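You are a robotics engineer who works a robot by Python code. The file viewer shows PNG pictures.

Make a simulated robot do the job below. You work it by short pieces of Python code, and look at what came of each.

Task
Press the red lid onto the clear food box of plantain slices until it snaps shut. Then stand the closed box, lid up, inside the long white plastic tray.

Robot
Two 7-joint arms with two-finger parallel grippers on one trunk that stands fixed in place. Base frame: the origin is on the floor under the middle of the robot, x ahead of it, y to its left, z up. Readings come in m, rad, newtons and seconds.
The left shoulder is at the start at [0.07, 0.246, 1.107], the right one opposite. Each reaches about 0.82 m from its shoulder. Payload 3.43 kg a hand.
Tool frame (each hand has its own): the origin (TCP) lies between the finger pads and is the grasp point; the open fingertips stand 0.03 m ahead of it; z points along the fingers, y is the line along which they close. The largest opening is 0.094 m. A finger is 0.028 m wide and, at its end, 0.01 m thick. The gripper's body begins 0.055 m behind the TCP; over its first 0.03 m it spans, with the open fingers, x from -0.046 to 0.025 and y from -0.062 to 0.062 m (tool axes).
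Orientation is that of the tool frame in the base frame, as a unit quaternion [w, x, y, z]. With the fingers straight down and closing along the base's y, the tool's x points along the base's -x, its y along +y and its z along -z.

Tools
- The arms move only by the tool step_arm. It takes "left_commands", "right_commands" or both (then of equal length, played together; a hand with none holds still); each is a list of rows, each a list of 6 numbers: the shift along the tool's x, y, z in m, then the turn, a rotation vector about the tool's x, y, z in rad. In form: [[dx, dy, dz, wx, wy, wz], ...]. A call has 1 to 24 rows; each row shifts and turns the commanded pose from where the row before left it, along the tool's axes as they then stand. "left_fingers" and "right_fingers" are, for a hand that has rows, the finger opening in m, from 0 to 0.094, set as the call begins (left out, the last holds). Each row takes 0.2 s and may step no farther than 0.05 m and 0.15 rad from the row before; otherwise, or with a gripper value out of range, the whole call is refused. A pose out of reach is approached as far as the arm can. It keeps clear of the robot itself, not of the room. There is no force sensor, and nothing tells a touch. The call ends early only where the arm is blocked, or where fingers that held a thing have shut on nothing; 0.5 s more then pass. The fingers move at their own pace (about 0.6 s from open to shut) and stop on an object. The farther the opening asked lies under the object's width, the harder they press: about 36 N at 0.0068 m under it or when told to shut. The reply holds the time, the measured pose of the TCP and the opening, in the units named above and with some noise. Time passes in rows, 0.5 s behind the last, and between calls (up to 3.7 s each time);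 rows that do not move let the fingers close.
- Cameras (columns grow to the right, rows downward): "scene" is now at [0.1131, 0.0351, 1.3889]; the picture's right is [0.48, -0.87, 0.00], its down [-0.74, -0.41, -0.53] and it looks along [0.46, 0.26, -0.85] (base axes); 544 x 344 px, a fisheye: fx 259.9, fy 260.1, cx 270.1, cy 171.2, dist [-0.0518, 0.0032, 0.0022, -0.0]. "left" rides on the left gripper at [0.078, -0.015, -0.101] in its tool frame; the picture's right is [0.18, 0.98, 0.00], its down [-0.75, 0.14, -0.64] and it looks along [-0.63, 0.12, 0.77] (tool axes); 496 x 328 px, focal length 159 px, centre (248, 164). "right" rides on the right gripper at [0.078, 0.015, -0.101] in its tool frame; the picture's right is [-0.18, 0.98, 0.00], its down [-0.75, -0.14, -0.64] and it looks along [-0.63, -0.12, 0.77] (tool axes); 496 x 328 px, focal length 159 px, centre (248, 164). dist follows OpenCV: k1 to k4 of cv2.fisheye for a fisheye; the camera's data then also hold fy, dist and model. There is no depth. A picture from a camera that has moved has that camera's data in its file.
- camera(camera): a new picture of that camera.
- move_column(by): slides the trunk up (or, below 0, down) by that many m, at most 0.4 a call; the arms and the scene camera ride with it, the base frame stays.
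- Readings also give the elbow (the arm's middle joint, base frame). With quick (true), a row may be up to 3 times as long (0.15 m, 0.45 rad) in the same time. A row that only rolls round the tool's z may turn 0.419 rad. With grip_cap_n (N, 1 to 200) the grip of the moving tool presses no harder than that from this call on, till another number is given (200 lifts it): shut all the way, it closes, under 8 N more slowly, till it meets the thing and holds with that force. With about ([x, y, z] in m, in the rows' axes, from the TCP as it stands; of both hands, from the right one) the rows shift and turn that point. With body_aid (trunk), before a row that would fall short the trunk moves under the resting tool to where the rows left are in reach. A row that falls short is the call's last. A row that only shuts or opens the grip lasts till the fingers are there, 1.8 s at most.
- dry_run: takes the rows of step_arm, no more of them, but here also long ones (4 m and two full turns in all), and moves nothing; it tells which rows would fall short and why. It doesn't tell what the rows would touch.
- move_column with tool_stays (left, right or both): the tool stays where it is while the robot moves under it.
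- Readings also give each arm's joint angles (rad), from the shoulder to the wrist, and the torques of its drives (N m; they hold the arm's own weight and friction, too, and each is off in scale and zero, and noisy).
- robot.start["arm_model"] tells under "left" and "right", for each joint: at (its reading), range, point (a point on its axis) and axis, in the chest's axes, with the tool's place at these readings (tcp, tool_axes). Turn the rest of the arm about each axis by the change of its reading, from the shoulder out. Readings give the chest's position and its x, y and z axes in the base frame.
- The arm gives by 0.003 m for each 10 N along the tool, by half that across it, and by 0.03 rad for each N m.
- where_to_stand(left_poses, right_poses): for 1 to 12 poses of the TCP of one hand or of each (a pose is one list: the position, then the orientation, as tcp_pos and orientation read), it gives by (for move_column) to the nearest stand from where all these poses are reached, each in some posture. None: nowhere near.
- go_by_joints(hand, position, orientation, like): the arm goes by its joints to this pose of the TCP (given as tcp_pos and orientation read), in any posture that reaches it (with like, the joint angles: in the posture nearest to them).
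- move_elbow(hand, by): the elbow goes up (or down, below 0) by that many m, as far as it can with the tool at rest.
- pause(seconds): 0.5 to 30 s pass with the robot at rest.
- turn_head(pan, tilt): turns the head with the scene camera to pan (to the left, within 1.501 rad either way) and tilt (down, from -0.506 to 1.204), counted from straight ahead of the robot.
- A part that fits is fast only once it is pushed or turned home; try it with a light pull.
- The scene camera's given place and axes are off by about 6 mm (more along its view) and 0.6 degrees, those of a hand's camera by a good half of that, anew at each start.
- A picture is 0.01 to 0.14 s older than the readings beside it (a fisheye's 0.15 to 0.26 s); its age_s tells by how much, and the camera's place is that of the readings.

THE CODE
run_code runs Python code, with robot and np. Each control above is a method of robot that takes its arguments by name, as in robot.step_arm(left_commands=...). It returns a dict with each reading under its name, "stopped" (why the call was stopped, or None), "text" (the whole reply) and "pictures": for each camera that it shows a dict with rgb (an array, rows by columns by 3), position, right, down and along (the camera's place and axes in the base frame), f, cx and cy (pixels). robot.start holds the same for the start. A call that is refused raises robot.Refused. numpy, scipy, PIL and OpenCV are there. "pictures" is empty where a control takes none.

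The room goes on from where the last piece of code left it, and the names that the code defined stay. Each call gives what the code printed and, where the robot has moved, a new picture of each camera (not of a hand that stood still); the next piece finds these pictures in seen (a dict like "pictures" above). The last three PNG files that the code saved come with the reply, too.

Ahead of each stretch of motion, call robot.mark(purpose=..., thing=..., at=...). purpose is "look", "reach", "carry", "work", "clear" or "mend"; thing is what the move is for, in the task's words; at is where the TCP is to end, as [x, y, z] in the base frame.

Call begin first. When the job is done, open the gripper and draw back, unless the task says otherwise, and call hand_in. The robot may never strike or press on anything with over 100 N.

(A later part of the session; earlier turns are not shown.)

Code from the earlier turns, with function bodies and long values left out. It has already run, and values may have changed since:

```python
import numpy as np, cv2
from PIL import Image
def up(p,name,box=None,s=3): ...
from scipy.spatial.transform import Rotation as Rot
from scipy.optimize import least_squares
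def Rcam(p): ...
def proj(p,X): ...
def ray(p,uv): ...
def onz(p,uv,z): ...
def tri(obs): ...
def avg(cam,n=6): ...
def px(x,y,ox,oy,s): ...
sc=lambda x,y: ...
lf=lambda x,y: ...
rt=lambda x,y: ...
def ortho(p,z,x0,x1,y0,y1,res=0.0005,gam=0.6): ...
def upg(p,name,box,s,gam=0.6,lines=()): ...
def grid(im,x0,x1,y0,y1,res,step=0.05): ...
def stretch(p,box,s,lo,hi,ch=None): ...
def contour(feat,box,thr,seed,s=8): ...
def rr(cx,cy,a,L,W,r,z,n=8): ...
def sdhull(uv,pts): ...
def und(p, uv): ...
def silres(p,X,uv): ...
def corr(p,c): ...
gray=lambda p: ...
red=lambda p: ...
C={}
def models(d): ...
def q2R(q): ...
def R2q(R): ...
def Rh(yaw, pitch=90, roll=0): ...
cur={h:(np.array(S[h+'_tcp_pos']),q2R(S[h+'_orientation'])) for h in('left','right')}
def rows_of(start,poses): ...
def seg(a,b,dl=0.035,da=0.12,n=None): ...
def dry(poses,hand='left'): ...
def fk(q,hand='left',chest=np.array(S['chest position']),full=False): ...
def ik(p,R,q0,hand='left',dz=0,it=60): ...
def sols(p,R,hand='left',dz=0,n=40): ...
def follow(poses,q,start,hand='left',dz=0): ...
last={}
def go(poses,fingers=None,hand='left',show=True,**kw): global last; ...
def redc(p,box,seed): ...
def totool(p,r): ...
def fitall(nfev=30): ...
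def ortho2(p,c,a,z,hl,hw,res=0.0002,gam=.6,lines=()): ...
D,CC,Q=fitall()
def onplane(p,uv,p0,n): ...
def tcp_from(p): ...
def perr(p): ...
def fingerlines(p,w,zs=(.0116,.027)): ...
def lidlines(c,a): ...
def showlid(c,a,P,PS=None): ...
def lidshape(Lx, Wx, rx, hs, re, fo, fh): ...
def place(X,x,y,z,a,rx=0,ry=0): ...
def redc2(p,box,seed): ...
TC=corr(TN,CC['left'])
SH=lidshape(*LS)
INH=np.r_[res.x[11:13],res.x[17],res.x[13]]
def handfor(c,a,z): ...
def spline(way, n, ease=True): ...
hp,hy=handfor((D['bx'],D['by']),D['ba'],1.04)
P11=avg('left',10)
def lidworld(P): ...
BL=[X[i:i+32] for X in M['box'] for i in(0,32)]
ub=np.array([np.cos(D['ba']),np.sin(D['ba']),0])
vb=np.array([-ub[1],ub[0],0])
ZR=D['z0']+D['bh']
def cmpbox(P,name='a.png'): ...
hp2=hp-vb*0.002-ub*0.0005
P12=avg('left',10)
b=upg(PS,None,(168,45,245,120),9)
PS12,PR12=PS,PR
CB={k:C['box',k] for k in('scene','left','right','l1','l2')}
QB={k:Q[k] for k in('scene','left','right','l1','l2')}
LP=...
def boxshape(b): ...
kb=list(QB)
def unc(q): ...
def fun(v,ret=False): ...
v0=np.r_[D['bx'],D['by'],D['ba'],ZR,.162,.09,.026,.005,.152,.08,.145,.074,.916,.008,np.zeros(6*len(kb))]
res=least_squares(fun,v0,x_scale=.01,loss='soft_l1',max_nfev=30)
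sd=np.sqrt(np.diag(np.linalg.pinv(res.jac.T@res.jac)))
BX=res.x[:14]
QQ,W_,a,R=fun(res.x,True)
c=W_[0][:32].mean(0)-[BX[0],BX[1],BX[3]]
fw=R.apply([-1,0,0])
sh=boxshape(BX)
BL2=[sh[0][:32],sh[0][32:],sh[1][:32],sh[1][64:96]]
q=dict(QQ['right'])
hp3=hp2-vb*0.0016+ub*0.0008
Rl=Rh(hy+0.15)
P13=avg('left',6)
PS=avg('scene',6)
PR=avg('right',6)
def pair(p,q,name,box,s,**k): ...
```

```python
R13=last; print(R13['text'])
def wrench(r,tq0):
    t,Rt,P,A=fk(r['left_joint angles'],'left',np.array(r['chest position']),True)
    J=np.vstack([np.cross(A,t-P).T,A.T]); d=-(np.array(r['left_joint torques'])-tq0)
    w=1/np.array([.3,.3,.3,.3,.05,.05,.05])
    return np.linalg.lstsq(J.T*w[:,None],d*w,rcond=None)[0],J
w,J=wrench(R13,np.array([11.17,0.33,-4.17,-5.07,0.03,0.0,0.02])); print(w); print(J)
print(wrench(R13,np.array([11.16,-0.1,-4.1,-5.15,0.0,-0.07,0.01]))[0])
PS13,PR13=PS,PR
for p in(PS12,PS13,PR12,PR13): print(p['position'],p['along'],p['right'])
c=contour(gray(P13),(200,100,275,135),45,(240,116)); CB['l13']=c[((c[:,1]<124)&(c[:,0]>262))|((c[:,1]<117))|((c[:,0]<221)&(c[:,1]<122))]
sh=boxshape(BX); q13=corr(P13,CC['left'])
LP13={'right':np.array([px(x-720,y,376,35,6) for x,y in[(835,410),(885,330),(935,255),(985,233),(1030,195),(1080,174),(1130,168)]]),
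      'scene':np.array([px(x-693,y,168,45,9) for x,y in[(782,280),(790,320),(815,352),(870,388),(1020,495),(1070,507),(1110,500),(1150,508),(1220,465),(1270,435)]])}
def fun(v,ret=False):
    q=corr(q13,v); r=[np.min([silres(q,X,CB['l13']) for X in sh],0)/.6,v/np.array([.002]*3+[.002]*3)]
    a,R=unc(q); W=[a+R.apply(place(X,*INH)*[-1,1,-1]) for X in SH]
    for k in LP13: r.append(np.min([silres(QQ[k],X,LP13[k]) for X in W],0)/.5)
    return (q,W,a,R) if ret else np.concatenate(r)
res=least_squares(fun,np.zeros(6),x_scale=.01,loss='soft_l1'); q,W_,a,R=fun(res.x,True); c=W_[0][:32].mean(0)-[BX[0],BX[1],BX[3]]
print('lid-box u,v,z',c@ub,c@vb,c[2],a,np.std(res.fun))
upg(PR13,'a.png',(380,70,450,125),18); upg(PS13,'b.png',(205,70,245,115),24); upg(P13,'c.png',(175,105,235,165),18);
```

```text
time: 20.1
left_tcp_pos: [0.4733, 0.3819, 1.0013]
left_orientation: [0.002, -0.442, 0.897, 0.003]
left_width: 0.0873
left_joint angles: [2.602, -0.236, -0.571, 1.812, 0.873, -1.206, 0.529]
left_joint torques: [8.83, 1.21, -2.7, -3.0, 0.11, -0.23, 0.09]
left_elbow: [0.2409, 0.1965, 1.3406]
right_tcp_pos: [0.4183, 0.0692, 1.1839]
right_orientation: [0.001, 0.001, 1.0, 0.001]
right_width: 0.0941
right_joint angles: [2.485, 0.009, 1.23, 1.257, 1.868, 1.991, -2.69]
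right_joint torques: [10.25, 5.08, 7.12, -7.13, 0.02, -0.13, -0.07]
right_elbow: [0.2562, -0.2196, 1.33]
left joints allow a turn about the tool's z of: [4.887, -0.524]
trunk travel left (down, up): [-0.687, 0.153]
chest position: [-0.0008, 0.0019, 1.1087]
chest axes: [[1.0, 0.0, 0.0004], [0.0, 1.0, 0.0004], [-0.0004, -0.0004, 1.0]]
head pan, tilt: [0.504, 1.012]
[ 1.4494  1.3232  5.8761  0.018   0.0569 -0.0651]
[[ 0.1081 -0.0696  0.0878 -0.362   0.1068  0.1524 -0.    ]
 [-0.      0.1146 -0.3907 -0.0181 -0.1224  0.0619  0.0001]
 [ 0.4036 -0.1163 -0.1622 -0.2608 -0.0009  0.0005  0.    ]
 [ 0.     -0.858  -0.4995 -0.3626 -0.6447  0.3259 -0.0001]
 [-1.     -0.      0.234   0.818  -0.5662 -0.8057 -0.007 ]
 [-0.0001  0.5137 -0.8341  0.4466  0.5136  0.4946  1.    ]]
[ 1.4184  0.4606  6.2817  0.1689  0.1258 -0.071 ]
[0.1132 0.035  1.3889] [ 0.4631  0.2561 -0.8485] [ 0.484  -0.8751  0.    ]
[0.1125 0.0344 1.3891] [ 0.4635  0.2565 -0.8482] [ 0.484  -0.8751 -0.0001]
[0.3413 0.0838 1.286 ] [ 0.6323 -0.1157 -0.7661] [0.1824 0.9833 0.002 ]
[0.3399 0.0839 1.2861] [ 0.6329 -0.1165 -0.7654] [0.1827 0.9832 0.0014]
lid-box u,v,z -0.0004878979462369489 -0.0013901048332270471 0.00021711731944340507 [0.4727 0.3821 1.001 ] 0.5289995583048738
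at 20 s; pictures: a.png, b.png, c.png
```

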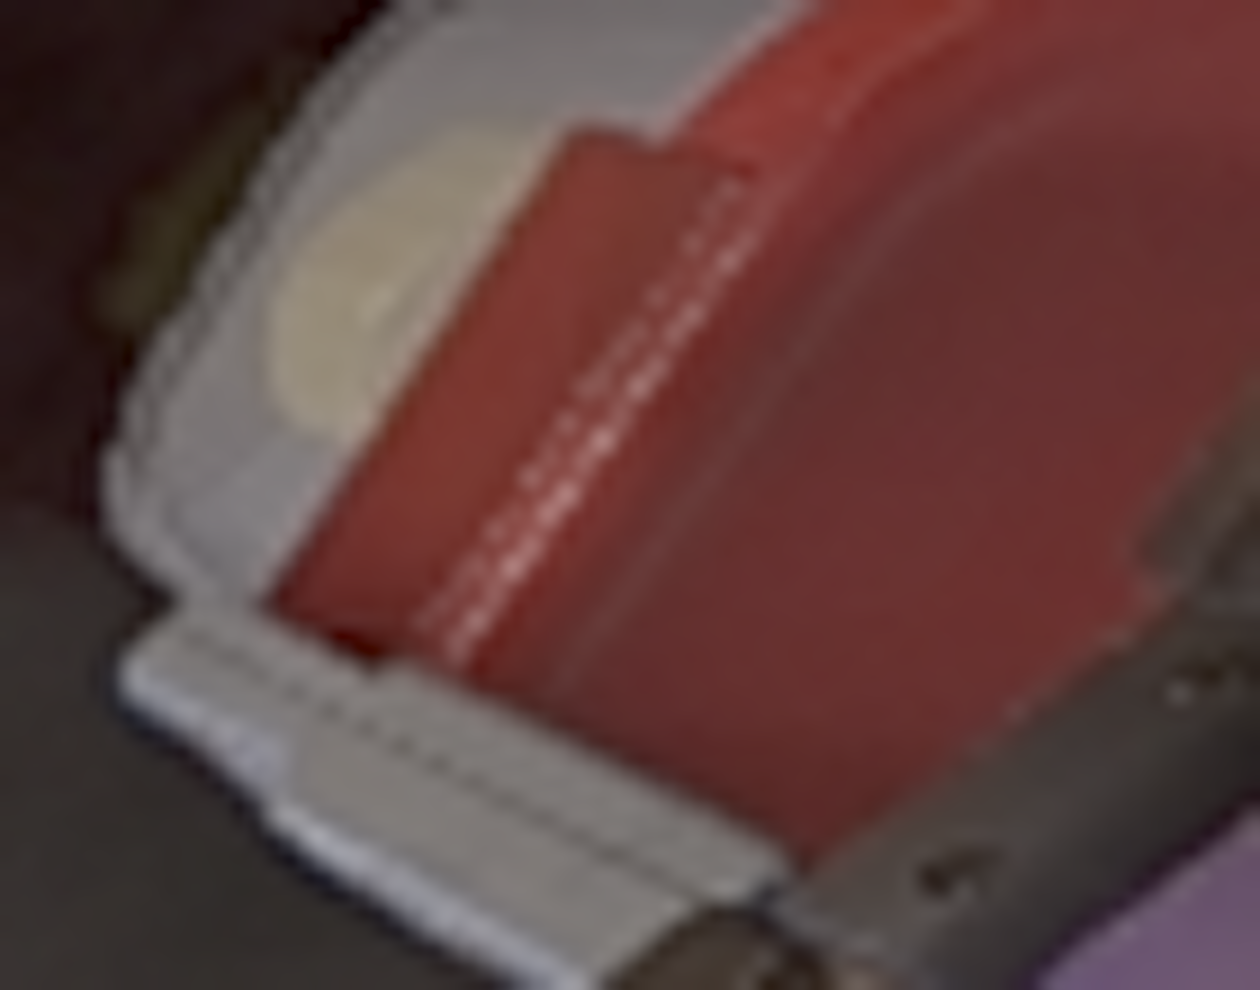

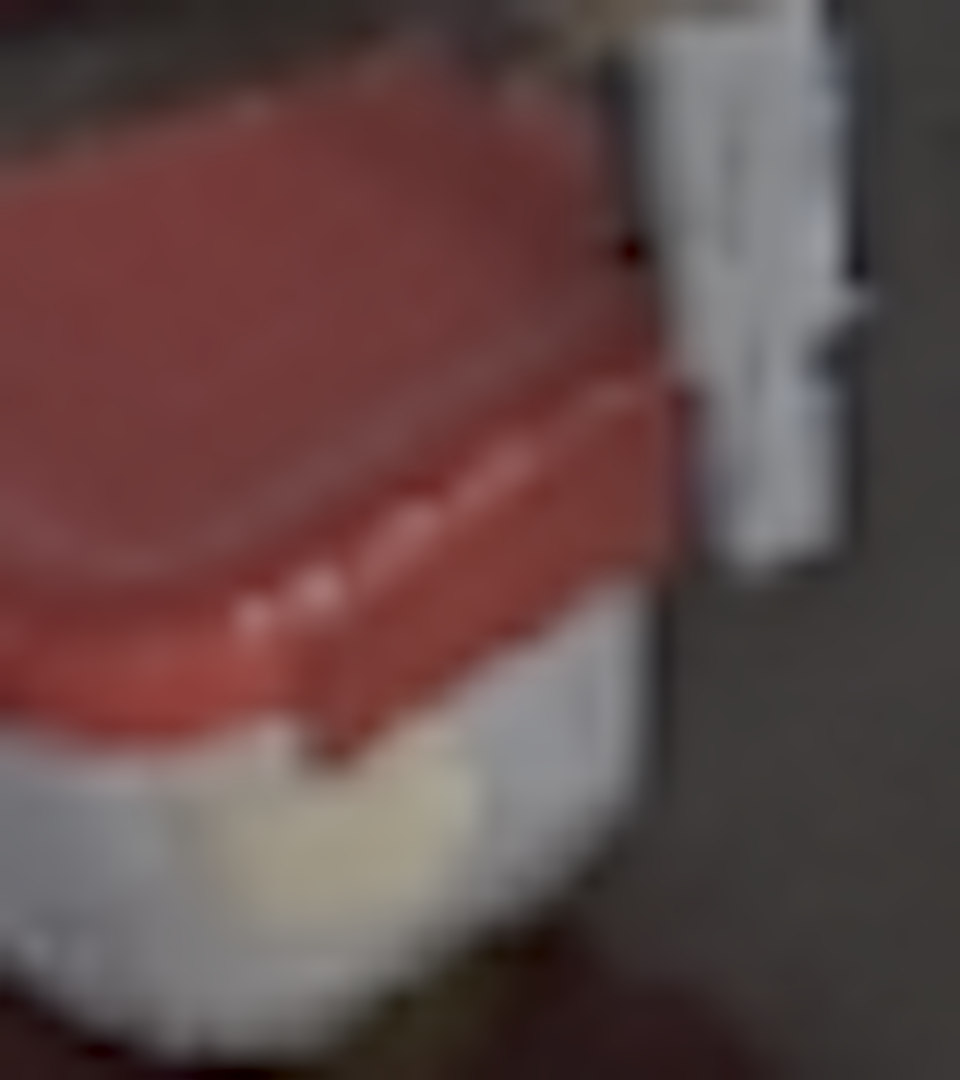

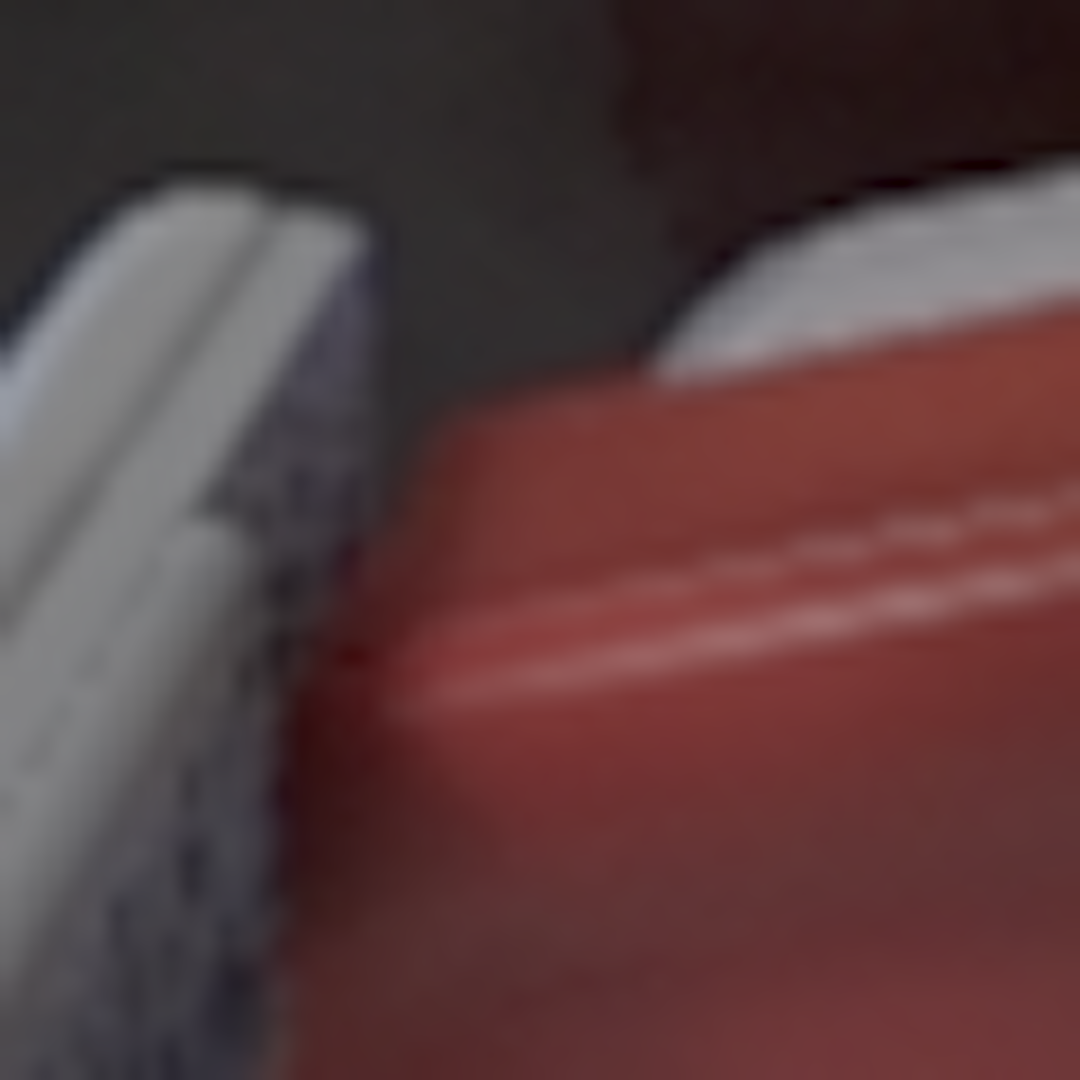

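```python
hp4=hp3+vb*0.0014+ub*0.0002
r=go([(np.r_[hp3[:2],1.002],Rl),(np.r_[hp4[:2],1.003],Rl),(np.r_[hp4[:2],1.001],Rl),(np.r_[hp4[:2],.998],Rl),(np.r_[hp4[:2],.996],Rl)])
TQ0=np.array([11.16,0.1,-4.1,-5.1,0.0,-0.05,0.01]); print(wrench(r,TQ0)[0])
P14=avg('left',6); print(perr(P14)); PS=avg('scene',6); PR=avg('right',6)
pair(P13,P14,'a.png',(180,95,305,210),6); pair(PS13,PS,'b.png',(168,45,245,120),9); pair(PR13,PR,'c.png',(376,35,496,135),6)
```

```text
t 21.7 pos [0.4725 0.3821 0.9965] err [ 0.0002 -0.0016  0.0005] rot [ 0.0009 -0.0018 -0.0036] w 0.0872 stopped None 
  q [2.601, -0.229, -0.569, 1.817, 0.871, -1.197, 0.522] tq [11.49, 0.22, -4.12, -4.54, 0.07, -0.03, -0.04] chest [0.0005, -0.0003, 1.1079]
[ 3.057   0.794   0.1146 -0.0719  0.6691  0.0532]
(array([ 0.0007, -0.0002, -0.0006]), array([ 0.0008, -0.001 , -0.0055]))
at 22 s; pictures: scene, left, a.png, b.png, c.png
```

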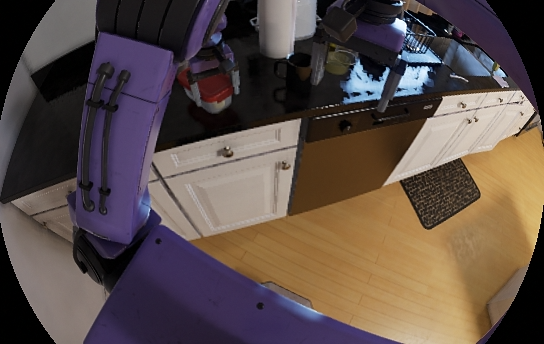

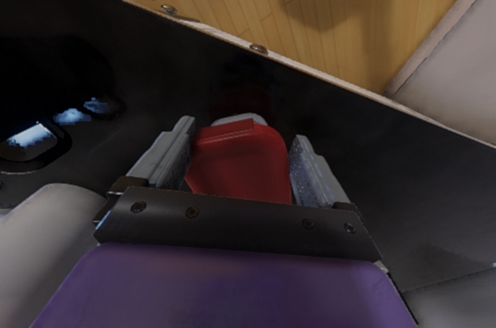

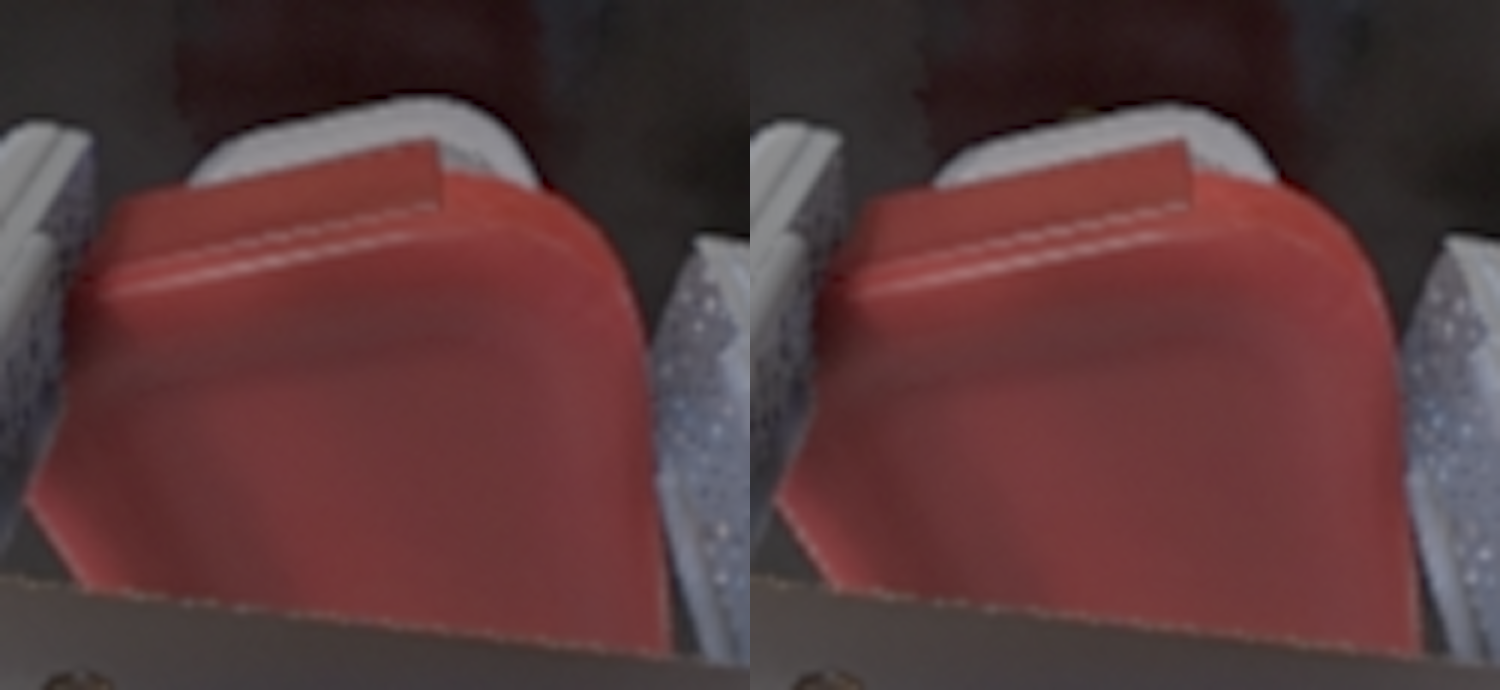

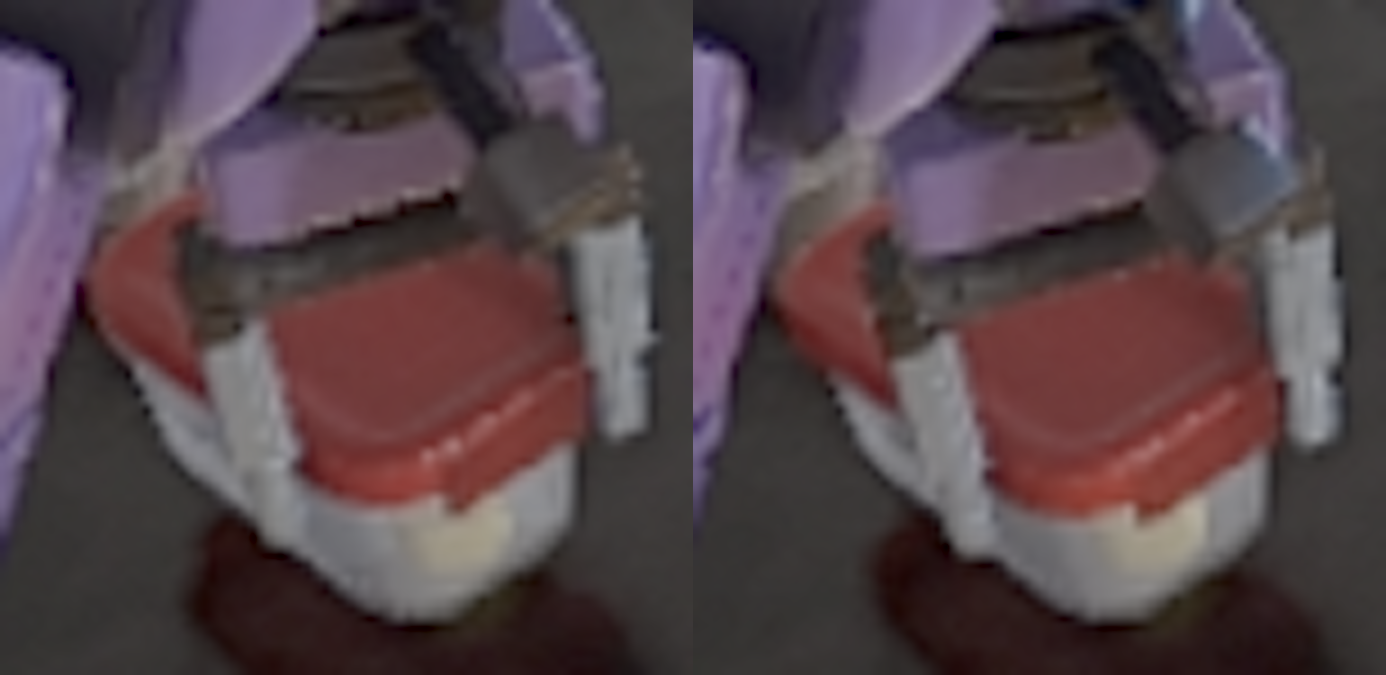

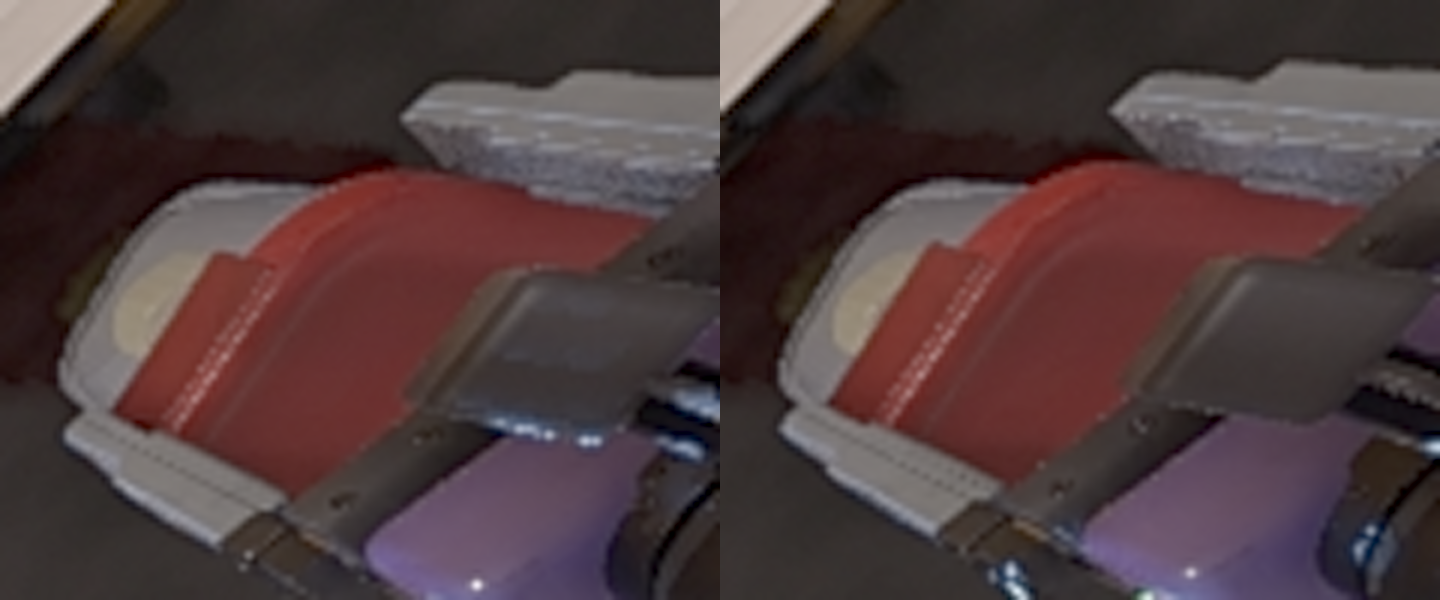

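```python
PS14,PR14=PS,PR
r=go([(np.r_[hp4[:2],z],Rl) for z in(.9935,.991,.989)])
print(wrench(r,TQ0)[0])
P15=avg('left',6); print(perr(P15)); PS=avg('scene',6); PR=avg('right',6)
pair(P14,P15,'a.png',(180,95,305,210),6); pair(PS14,PS,'b.png',(168,45,245,120),9); pair(PR14,PR,'c.png',(376,35,496,135),6)
```

```text
t 22.5 pos [0.4719 0.3833 0.9929] err [-0.0004 -0.0004  0.0039] rot [ 0.008  -0.0027 -0.0063] w 0.0872 stopped None 
  q [2.594, -0.229, -0.565, 1.822, 0.869, -1.178, 0.513] tq [9.76, -0.04, -3.13, -3.33, 0.08, -0.1, -0.05] chest [-0.001, -0.0007, 1.1065]
[ 4.1303  3.01    4.0635 -0.444   0.819   0.06  ]
(array([-0.0004, -0.0014,  0.0024]), array([ 0.0076, -0.0025, -0.0078]))
at 23 s; pictures: scene, left, a.png, b.png, c.png
```

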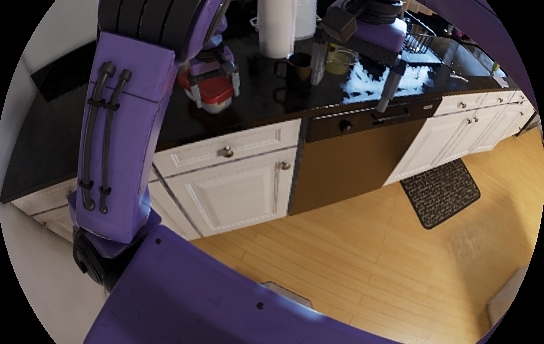

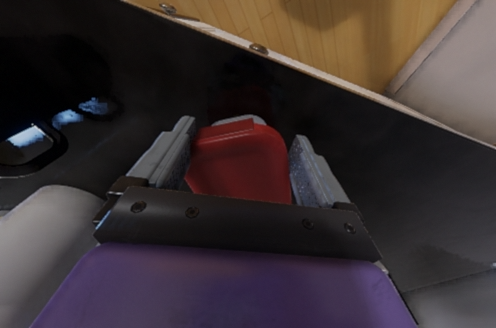

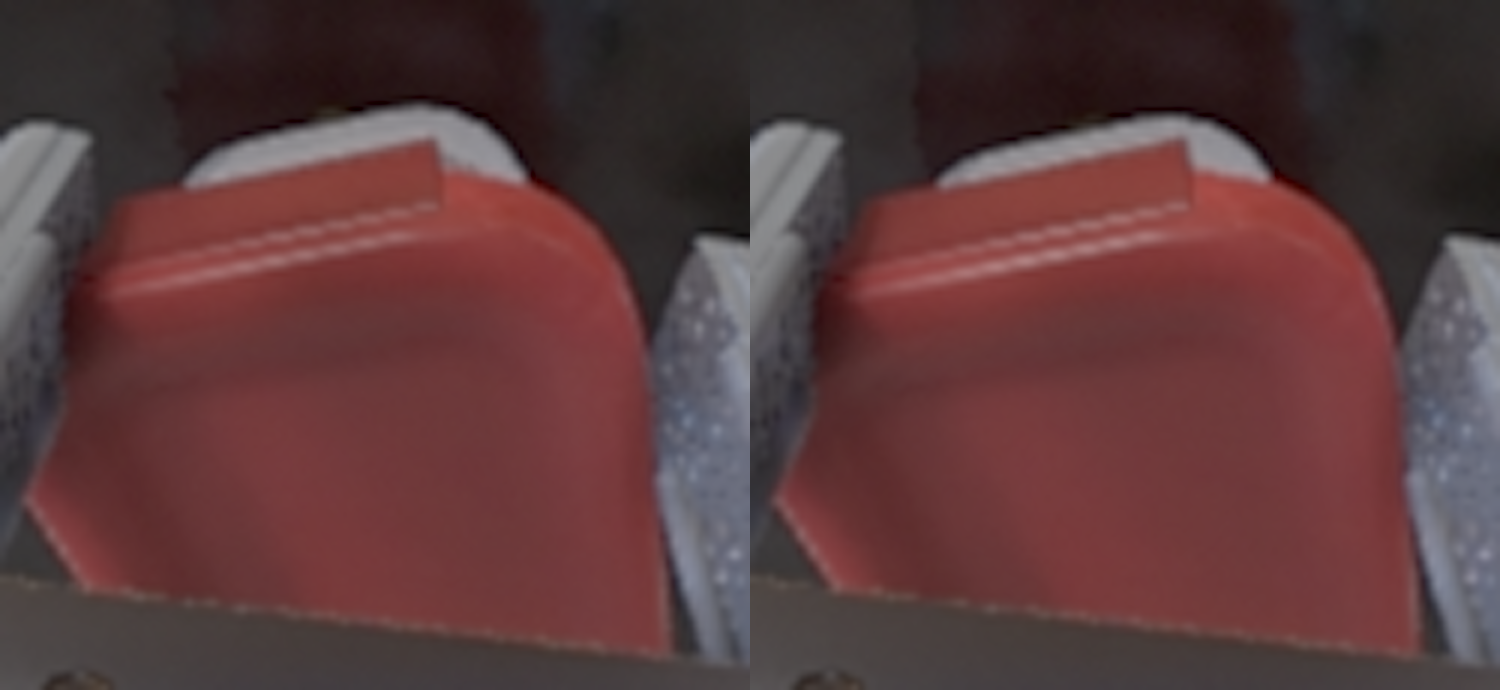

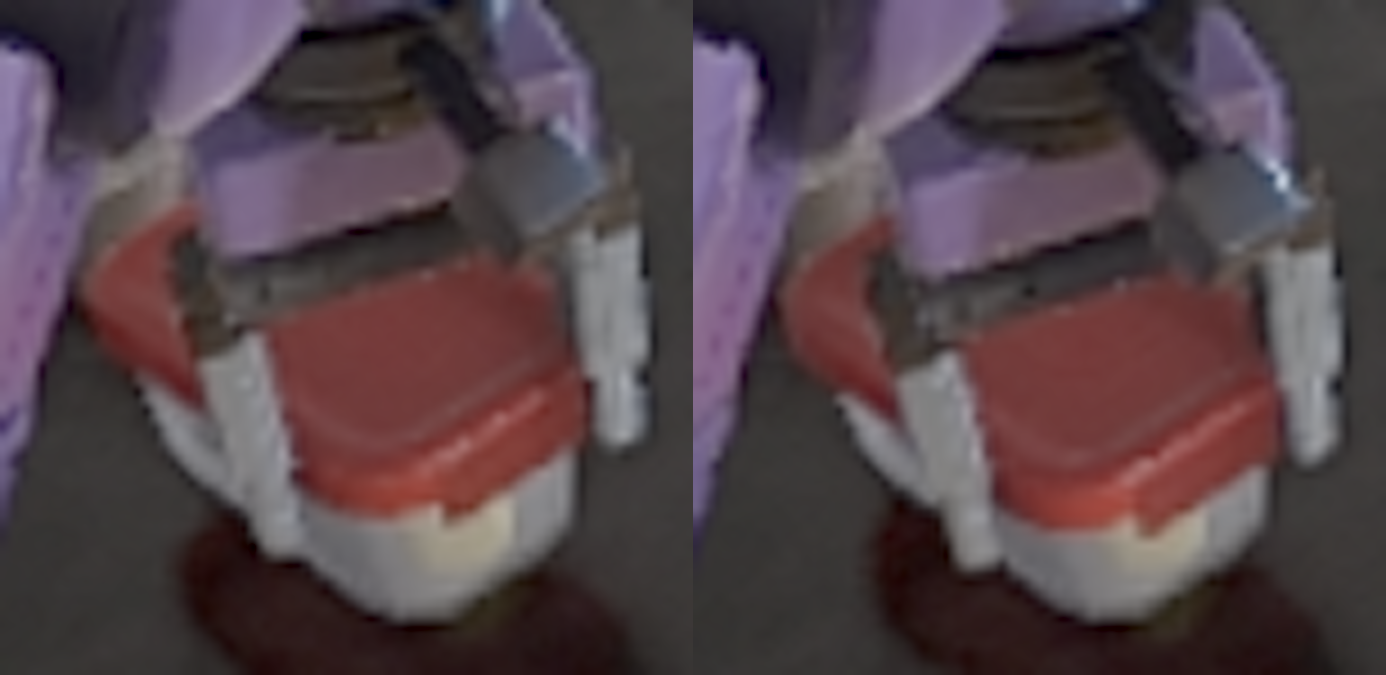

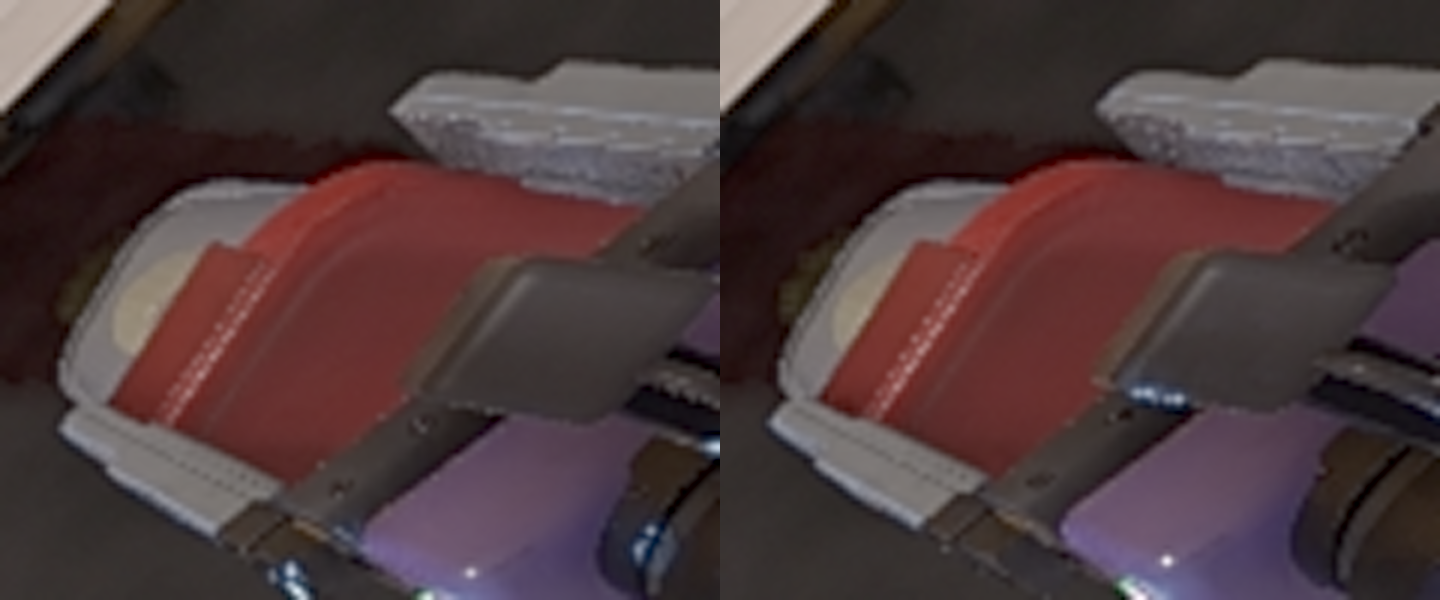

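```python
PS15,PR15=PS,PR
yb=np.degrees(BX[2]); bc=np.array([BX[0],BX[1],0])
fw=np.array([np.cos(np.radians(hy)),np.sin(np.radians(hy)),0])
robot.mark(purpose='clear',thing='red lid',at=[hp4[0],hp4[1],1.026])
b0=np.r_[hp4[:2],0]
r=go([(b0+[0,0,.9905],Rl),(b0+[0,0,.9915],Rl),(b0-fw*.001+[0,0,.992],Rl),(b0-fw*.003+[0,0,.997],Rl),(b0-fw*.004+[0,0,1.010],Rl),(b0-fw*.002+[0,0,1.026],Rl)],fingers=0.094)
PS16=avg('scene',6); PR16=avg('right',6); P16=avg('left',6)
pair(P15,P16,'a.png',(180,95,305,210),6); pair(PS15,PS16,'b.png',(168,45,245,120),9); pair(PR15,PR16,'c.png',(376,35,496,135),6)
```

```text
t 24.2 pos [0.4712 0.3821 1.0279] err [0.0001 0.     0.0019] rot [-0.0018 -0.0009 -0.0063] w 0.094 stopped None 
  q [2.649, -0.248, -0.59, 1.794, 0.881, -1.295, 0.567] tq [11.75, 0.37, -4.39, -5.14, 0.02, -0.12, 0.05] chest [0.0002, 0.0005, 1.1067]
at 24 s; pictures: scene, left, a.png, b.png, c.png
```

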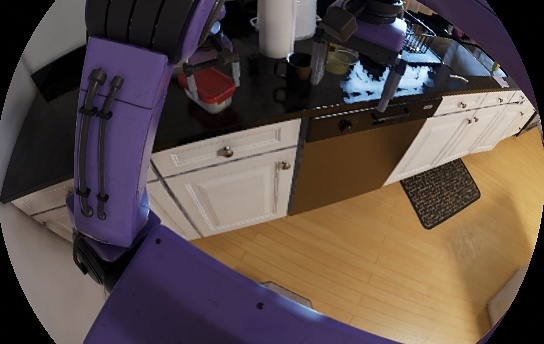

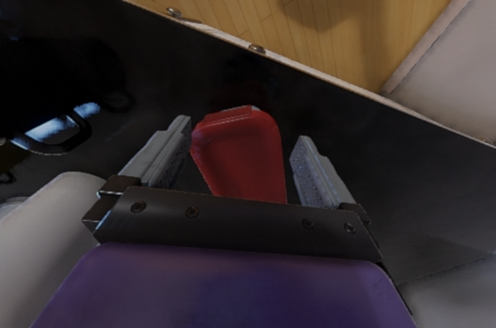

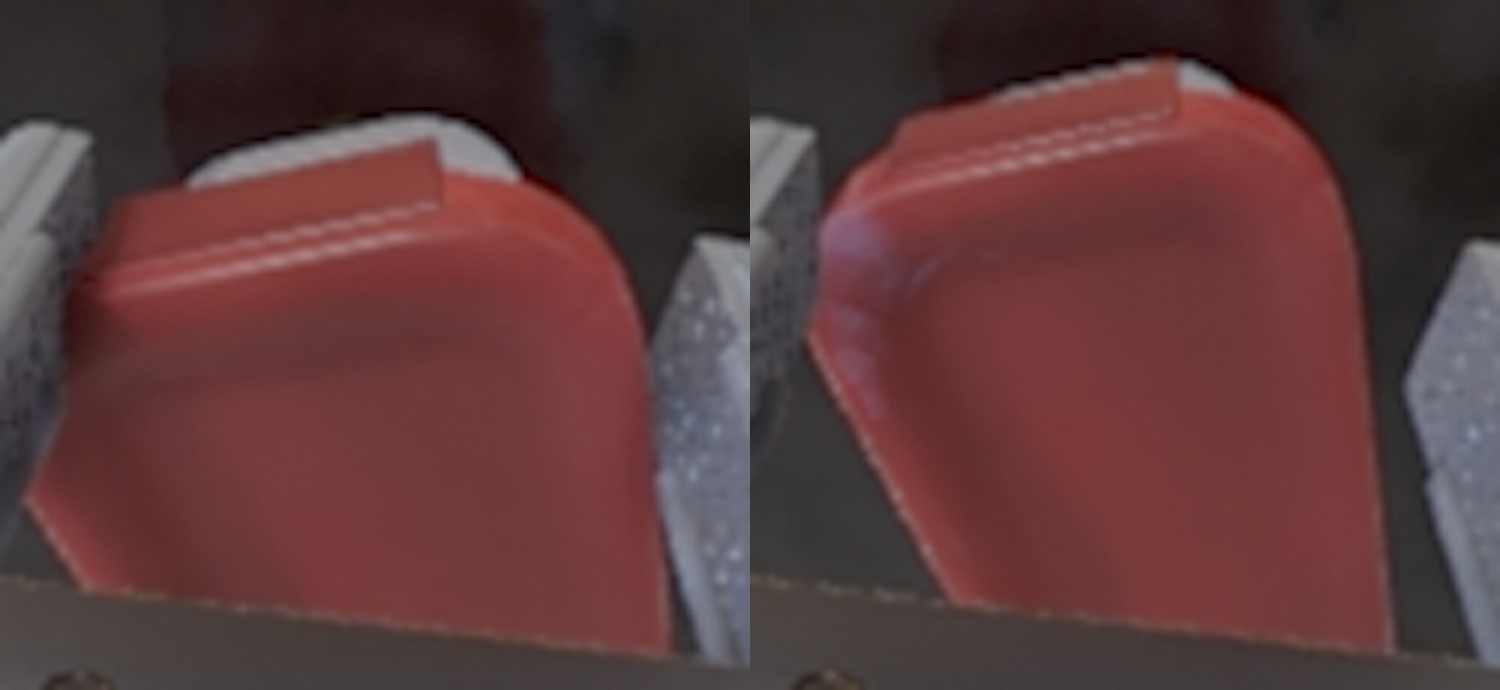

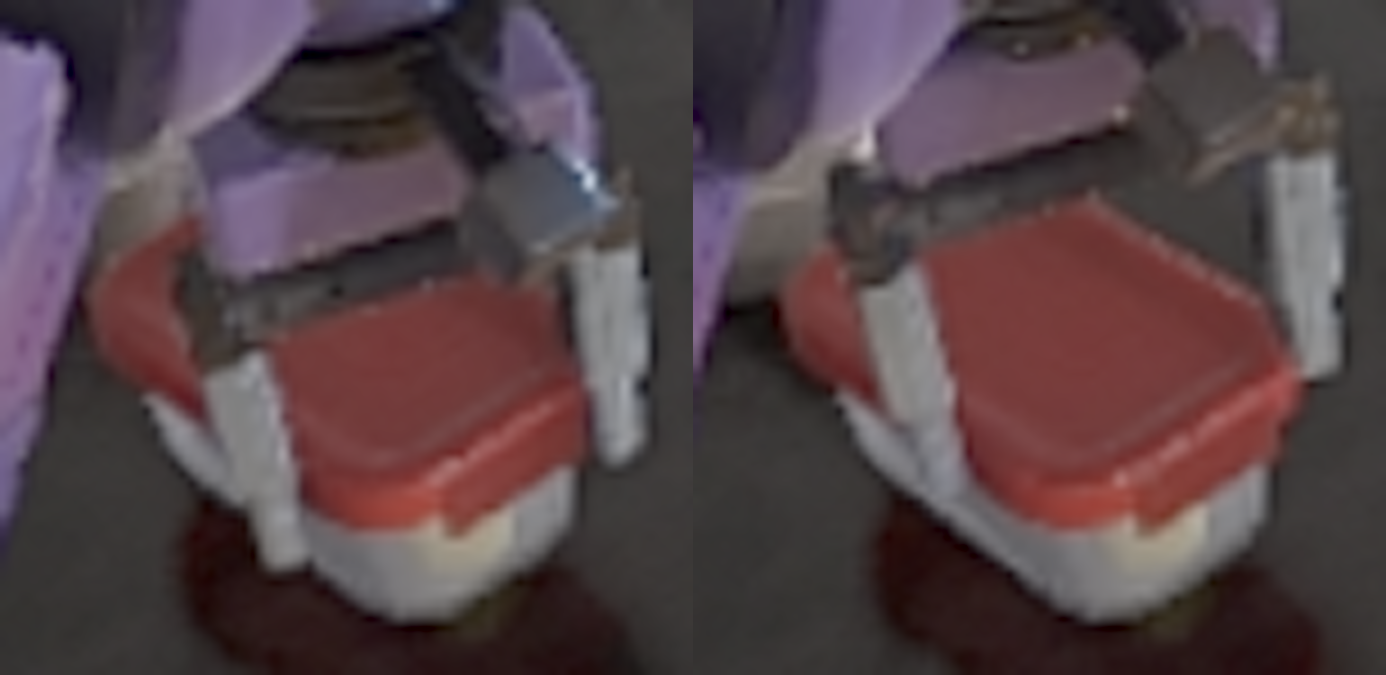

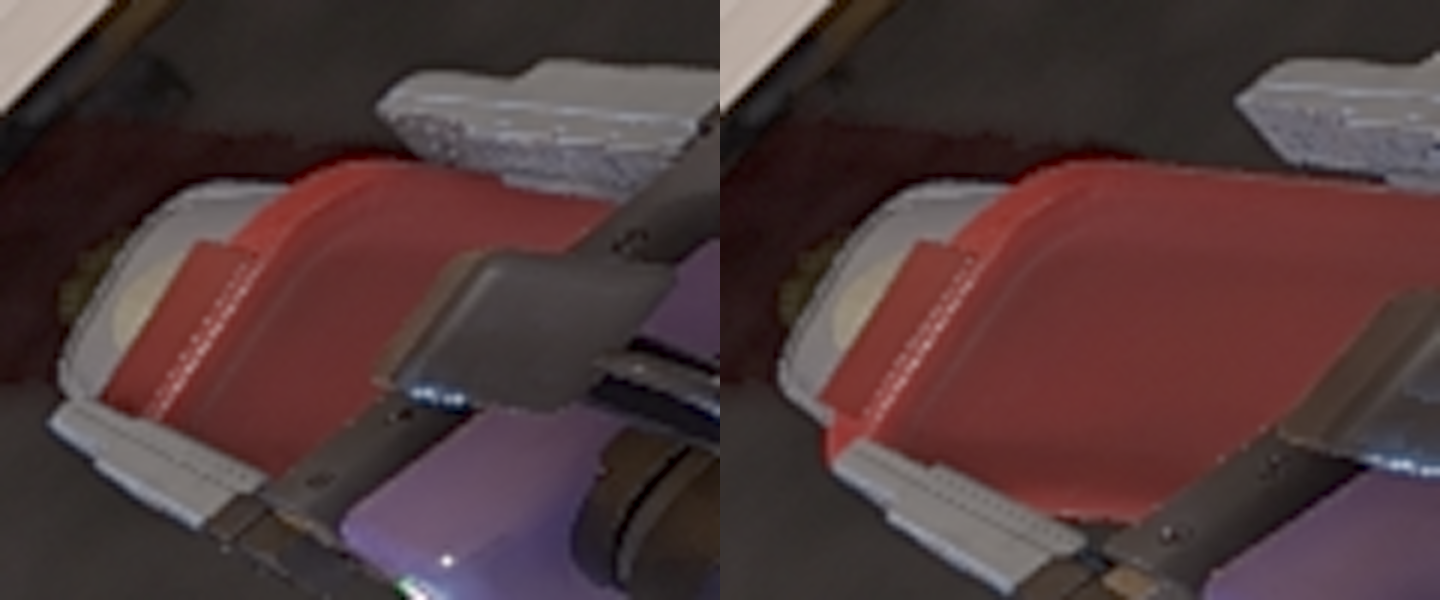

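```python
robot.mark(purpose='work',thing='red lid',at=[bc[0],bc[1],1.008])
p=cur['left'][0]; pc=bc+[0.0005,0,0]
ps=[(p+(pc+[0,0,1.026]-p)*t+[0,0,dz],Rl) for t,dz in((.15,.003),(.45,.005),(.78,.003),(.96,-.002),(1,-.008))]
ps+=[(pc+[0,0,z],Rl) for z in(1.013,1.009,1.005)]
r=go(ps,fingers=0.02)
TQ1=np.array([12.3,-0.9,-5.2,-5.2,0,-.05,0])
def Fz(r,tq0):
    J=wrench(r,tq0)[1]; d=-(np.array(r['left_joint torques'])-tq0); return J[2]@d/(J[2]@J[2])
print(Fz(r,TQ1))
PS17=avg('scene',6); PR17=avg('right',6); P17=avg('left',6); print(perr(P17))
upg(P17,'a.png',(140,0,360,210),4); pair(PS16,PS17,'b.png',(168,45,245,120),9); pair(PR16,PR17,'c.png',(376,35,496,135),6)
```

```text
t 27.1 pos [0.5    0.4449 1.0111] err [-0.0019  0.0004  0.0061] rot [ 0.0072  0.008  -0.0081] w 0.0269 stopped None 
  q [2.498, -0.07, -0.649, 1.569, 0.826, -1.314, 0.552] tq [9.44, -0.75, -0.82, -2.93, 0.63, 0.33, 0.09] chest [-0.0013, -0.0014, 1.1058]
8.179338704700054
(array([-0.0025, -0.0004,  0.0053]), array([ 0.0114,  0.0063, -0.0088]))
at 27 s; pictures: scene, left, a.png, b.png, c.png
```

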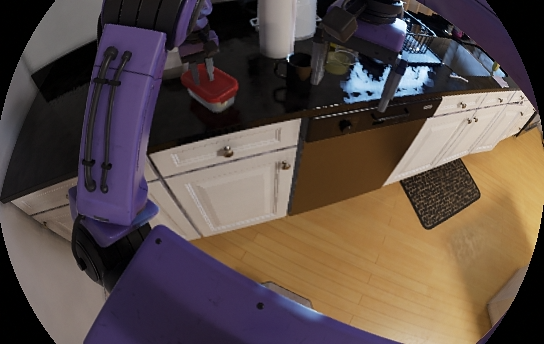

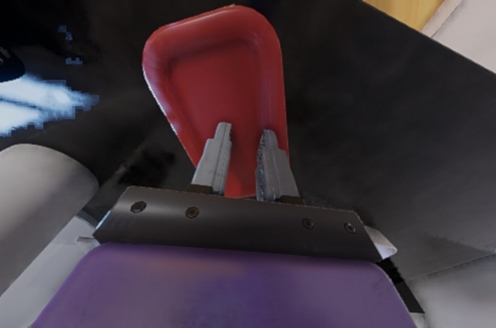

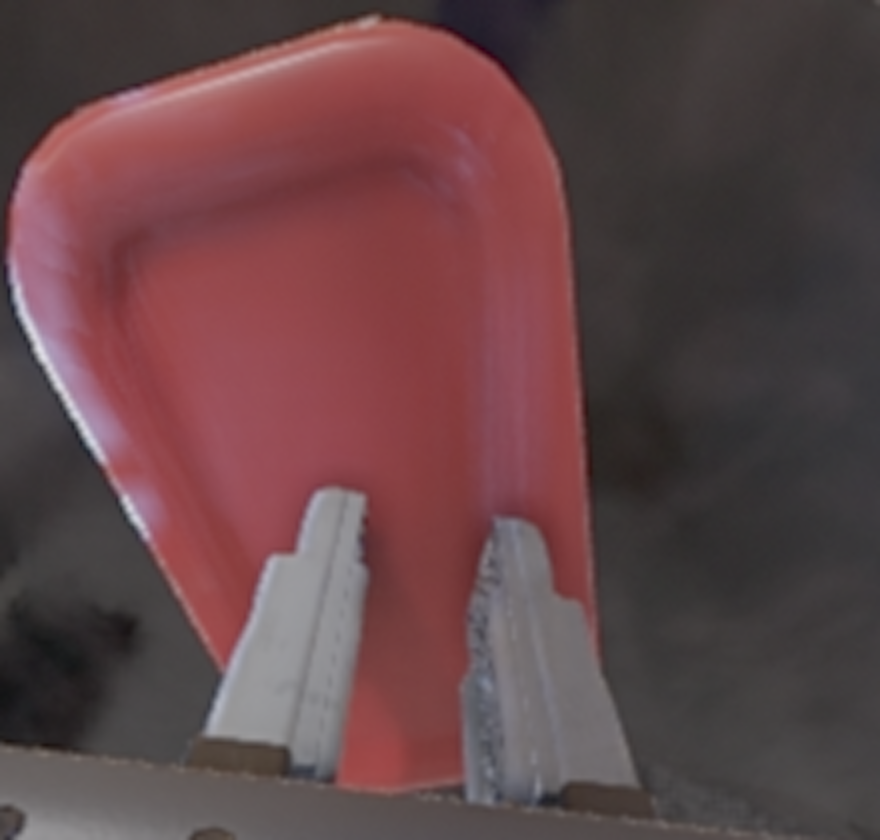

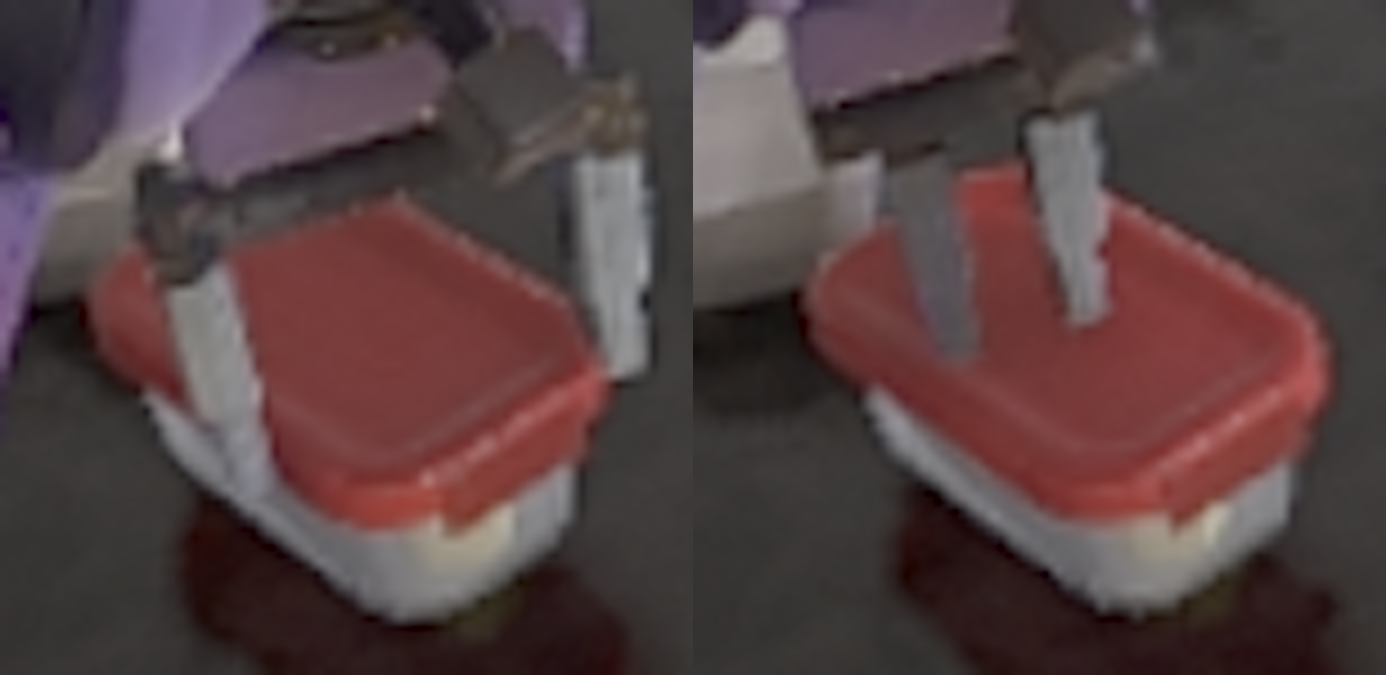

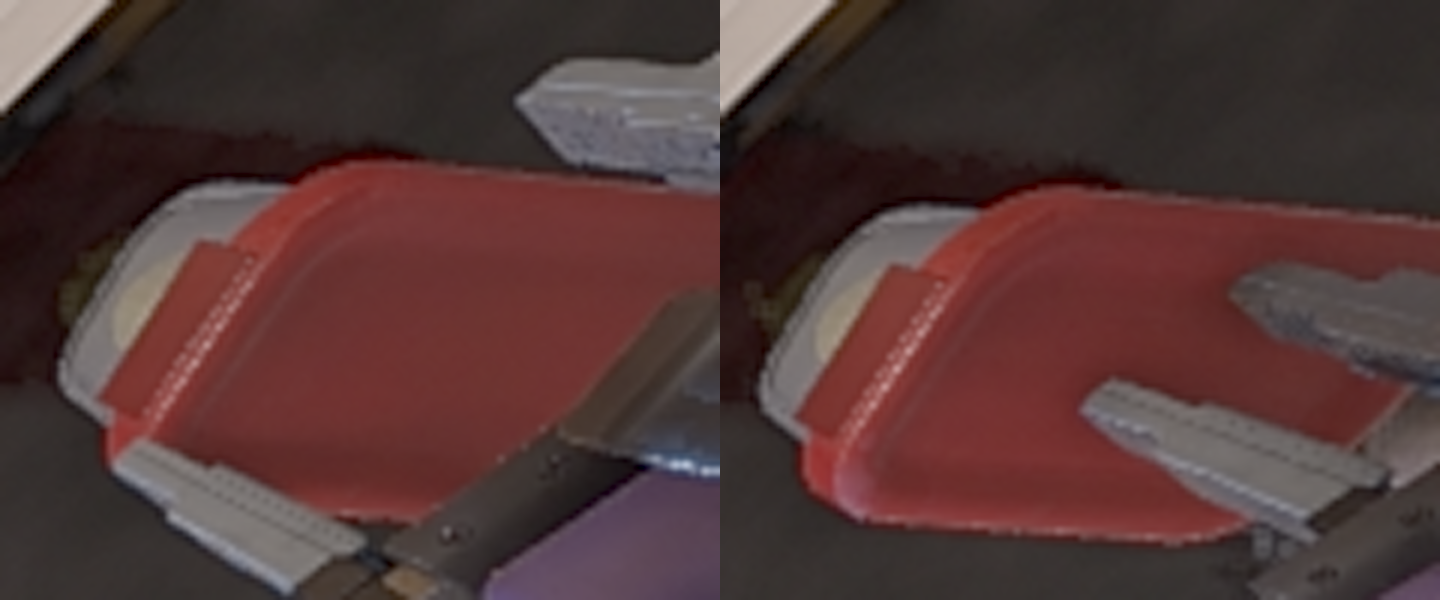

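```python
R17=last
PS17b=avg('scene',6); PR17b=avg('right',6); P17b=avg('left',6); print(perr(P17b))
def fitlid(obs,x0,tilt=False):
    def fun(v):
        Xs=[place(X,*v) for X in SH]
        return np.concatenate([np.min([silres(q,X,c) for X in Xs],0)/.5 for q,c in obs])
    res=least_squares(fun,np.r_[x0,[0,0]] if tilt else x0,x_scale=.01,loss='soft_l1'); print('lid',res.x,np.sqrt(np.diag(np.linalg.pinv(res.jac.T@res.jac))),np.median(np.abs(res.fun))); return res.x
def hullonly(c,tol=1.0): return c[sdhull(c,c)>-tol]
def sceneC(PS):
    c=contour(red(PS)-PS['f32'][...,2],(170,55,250,120),22,(215,88)); return hullonly(c)
def rightC(PR):
    c=contour(red(PR)-PR['f32'][...,2],(376,50,496,135),22,(425,85)); return c[(c[:,0]<455)|(c[:,1]<76)]
c=redc2(P17b,(135,0,300,205),(220,70)); c=c[(c[:,1]<148)&(sdhull(c,c)>-1.5)]
print('left'); l17=fitlid([(corr(P17b,CC['left']),c)],[.505,.44,.983,1.32],True); print(tcp_from(P17b)[0])
for PS_,PR_ in((PS16,PR16),(PS17,PR17),(PS17b,PR17b)): l=fitlid([(QQ['scene'],sceneC(PS_)),(QQ['right'],hullonly(rightC(PR_),3))],[.505,.44,.983,1.32])
upg(P17b,'a.png',(140,0,360,210),4); pair(PR17,PR17b,'c.png',(376,35,496,135),6)
```

```text
(array([-0.0025, -0.0004,  0.0053]), array([ 0.0114,  0.0063, -0.0088]))
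left
lid [ 0.5075  0.4394  0.9806  1.3153 -0.0238  0.0007] [0.0002 0.0001 0.0005 0.0017 0.0148 0.0054] 0.24836162966028041
[0.4993 0.4441 1.0103]
lid [0.5009 0.4414 0.9828 1.3039] [0.0003 0.0007 0.0007 0.0035] 1.0997730138174102
lid [0.5064 0.4349 0.9847 1.3078] [0.0002 0.0005 0.0005 0.0028] 0.587272562296377
lid [0.5064 0.4348 0.9848 1.3082] [0.0002 0.0005 0.0005 0.0029] 0.6729047523803473
at 27 s; pictures: a.png, c.png
```

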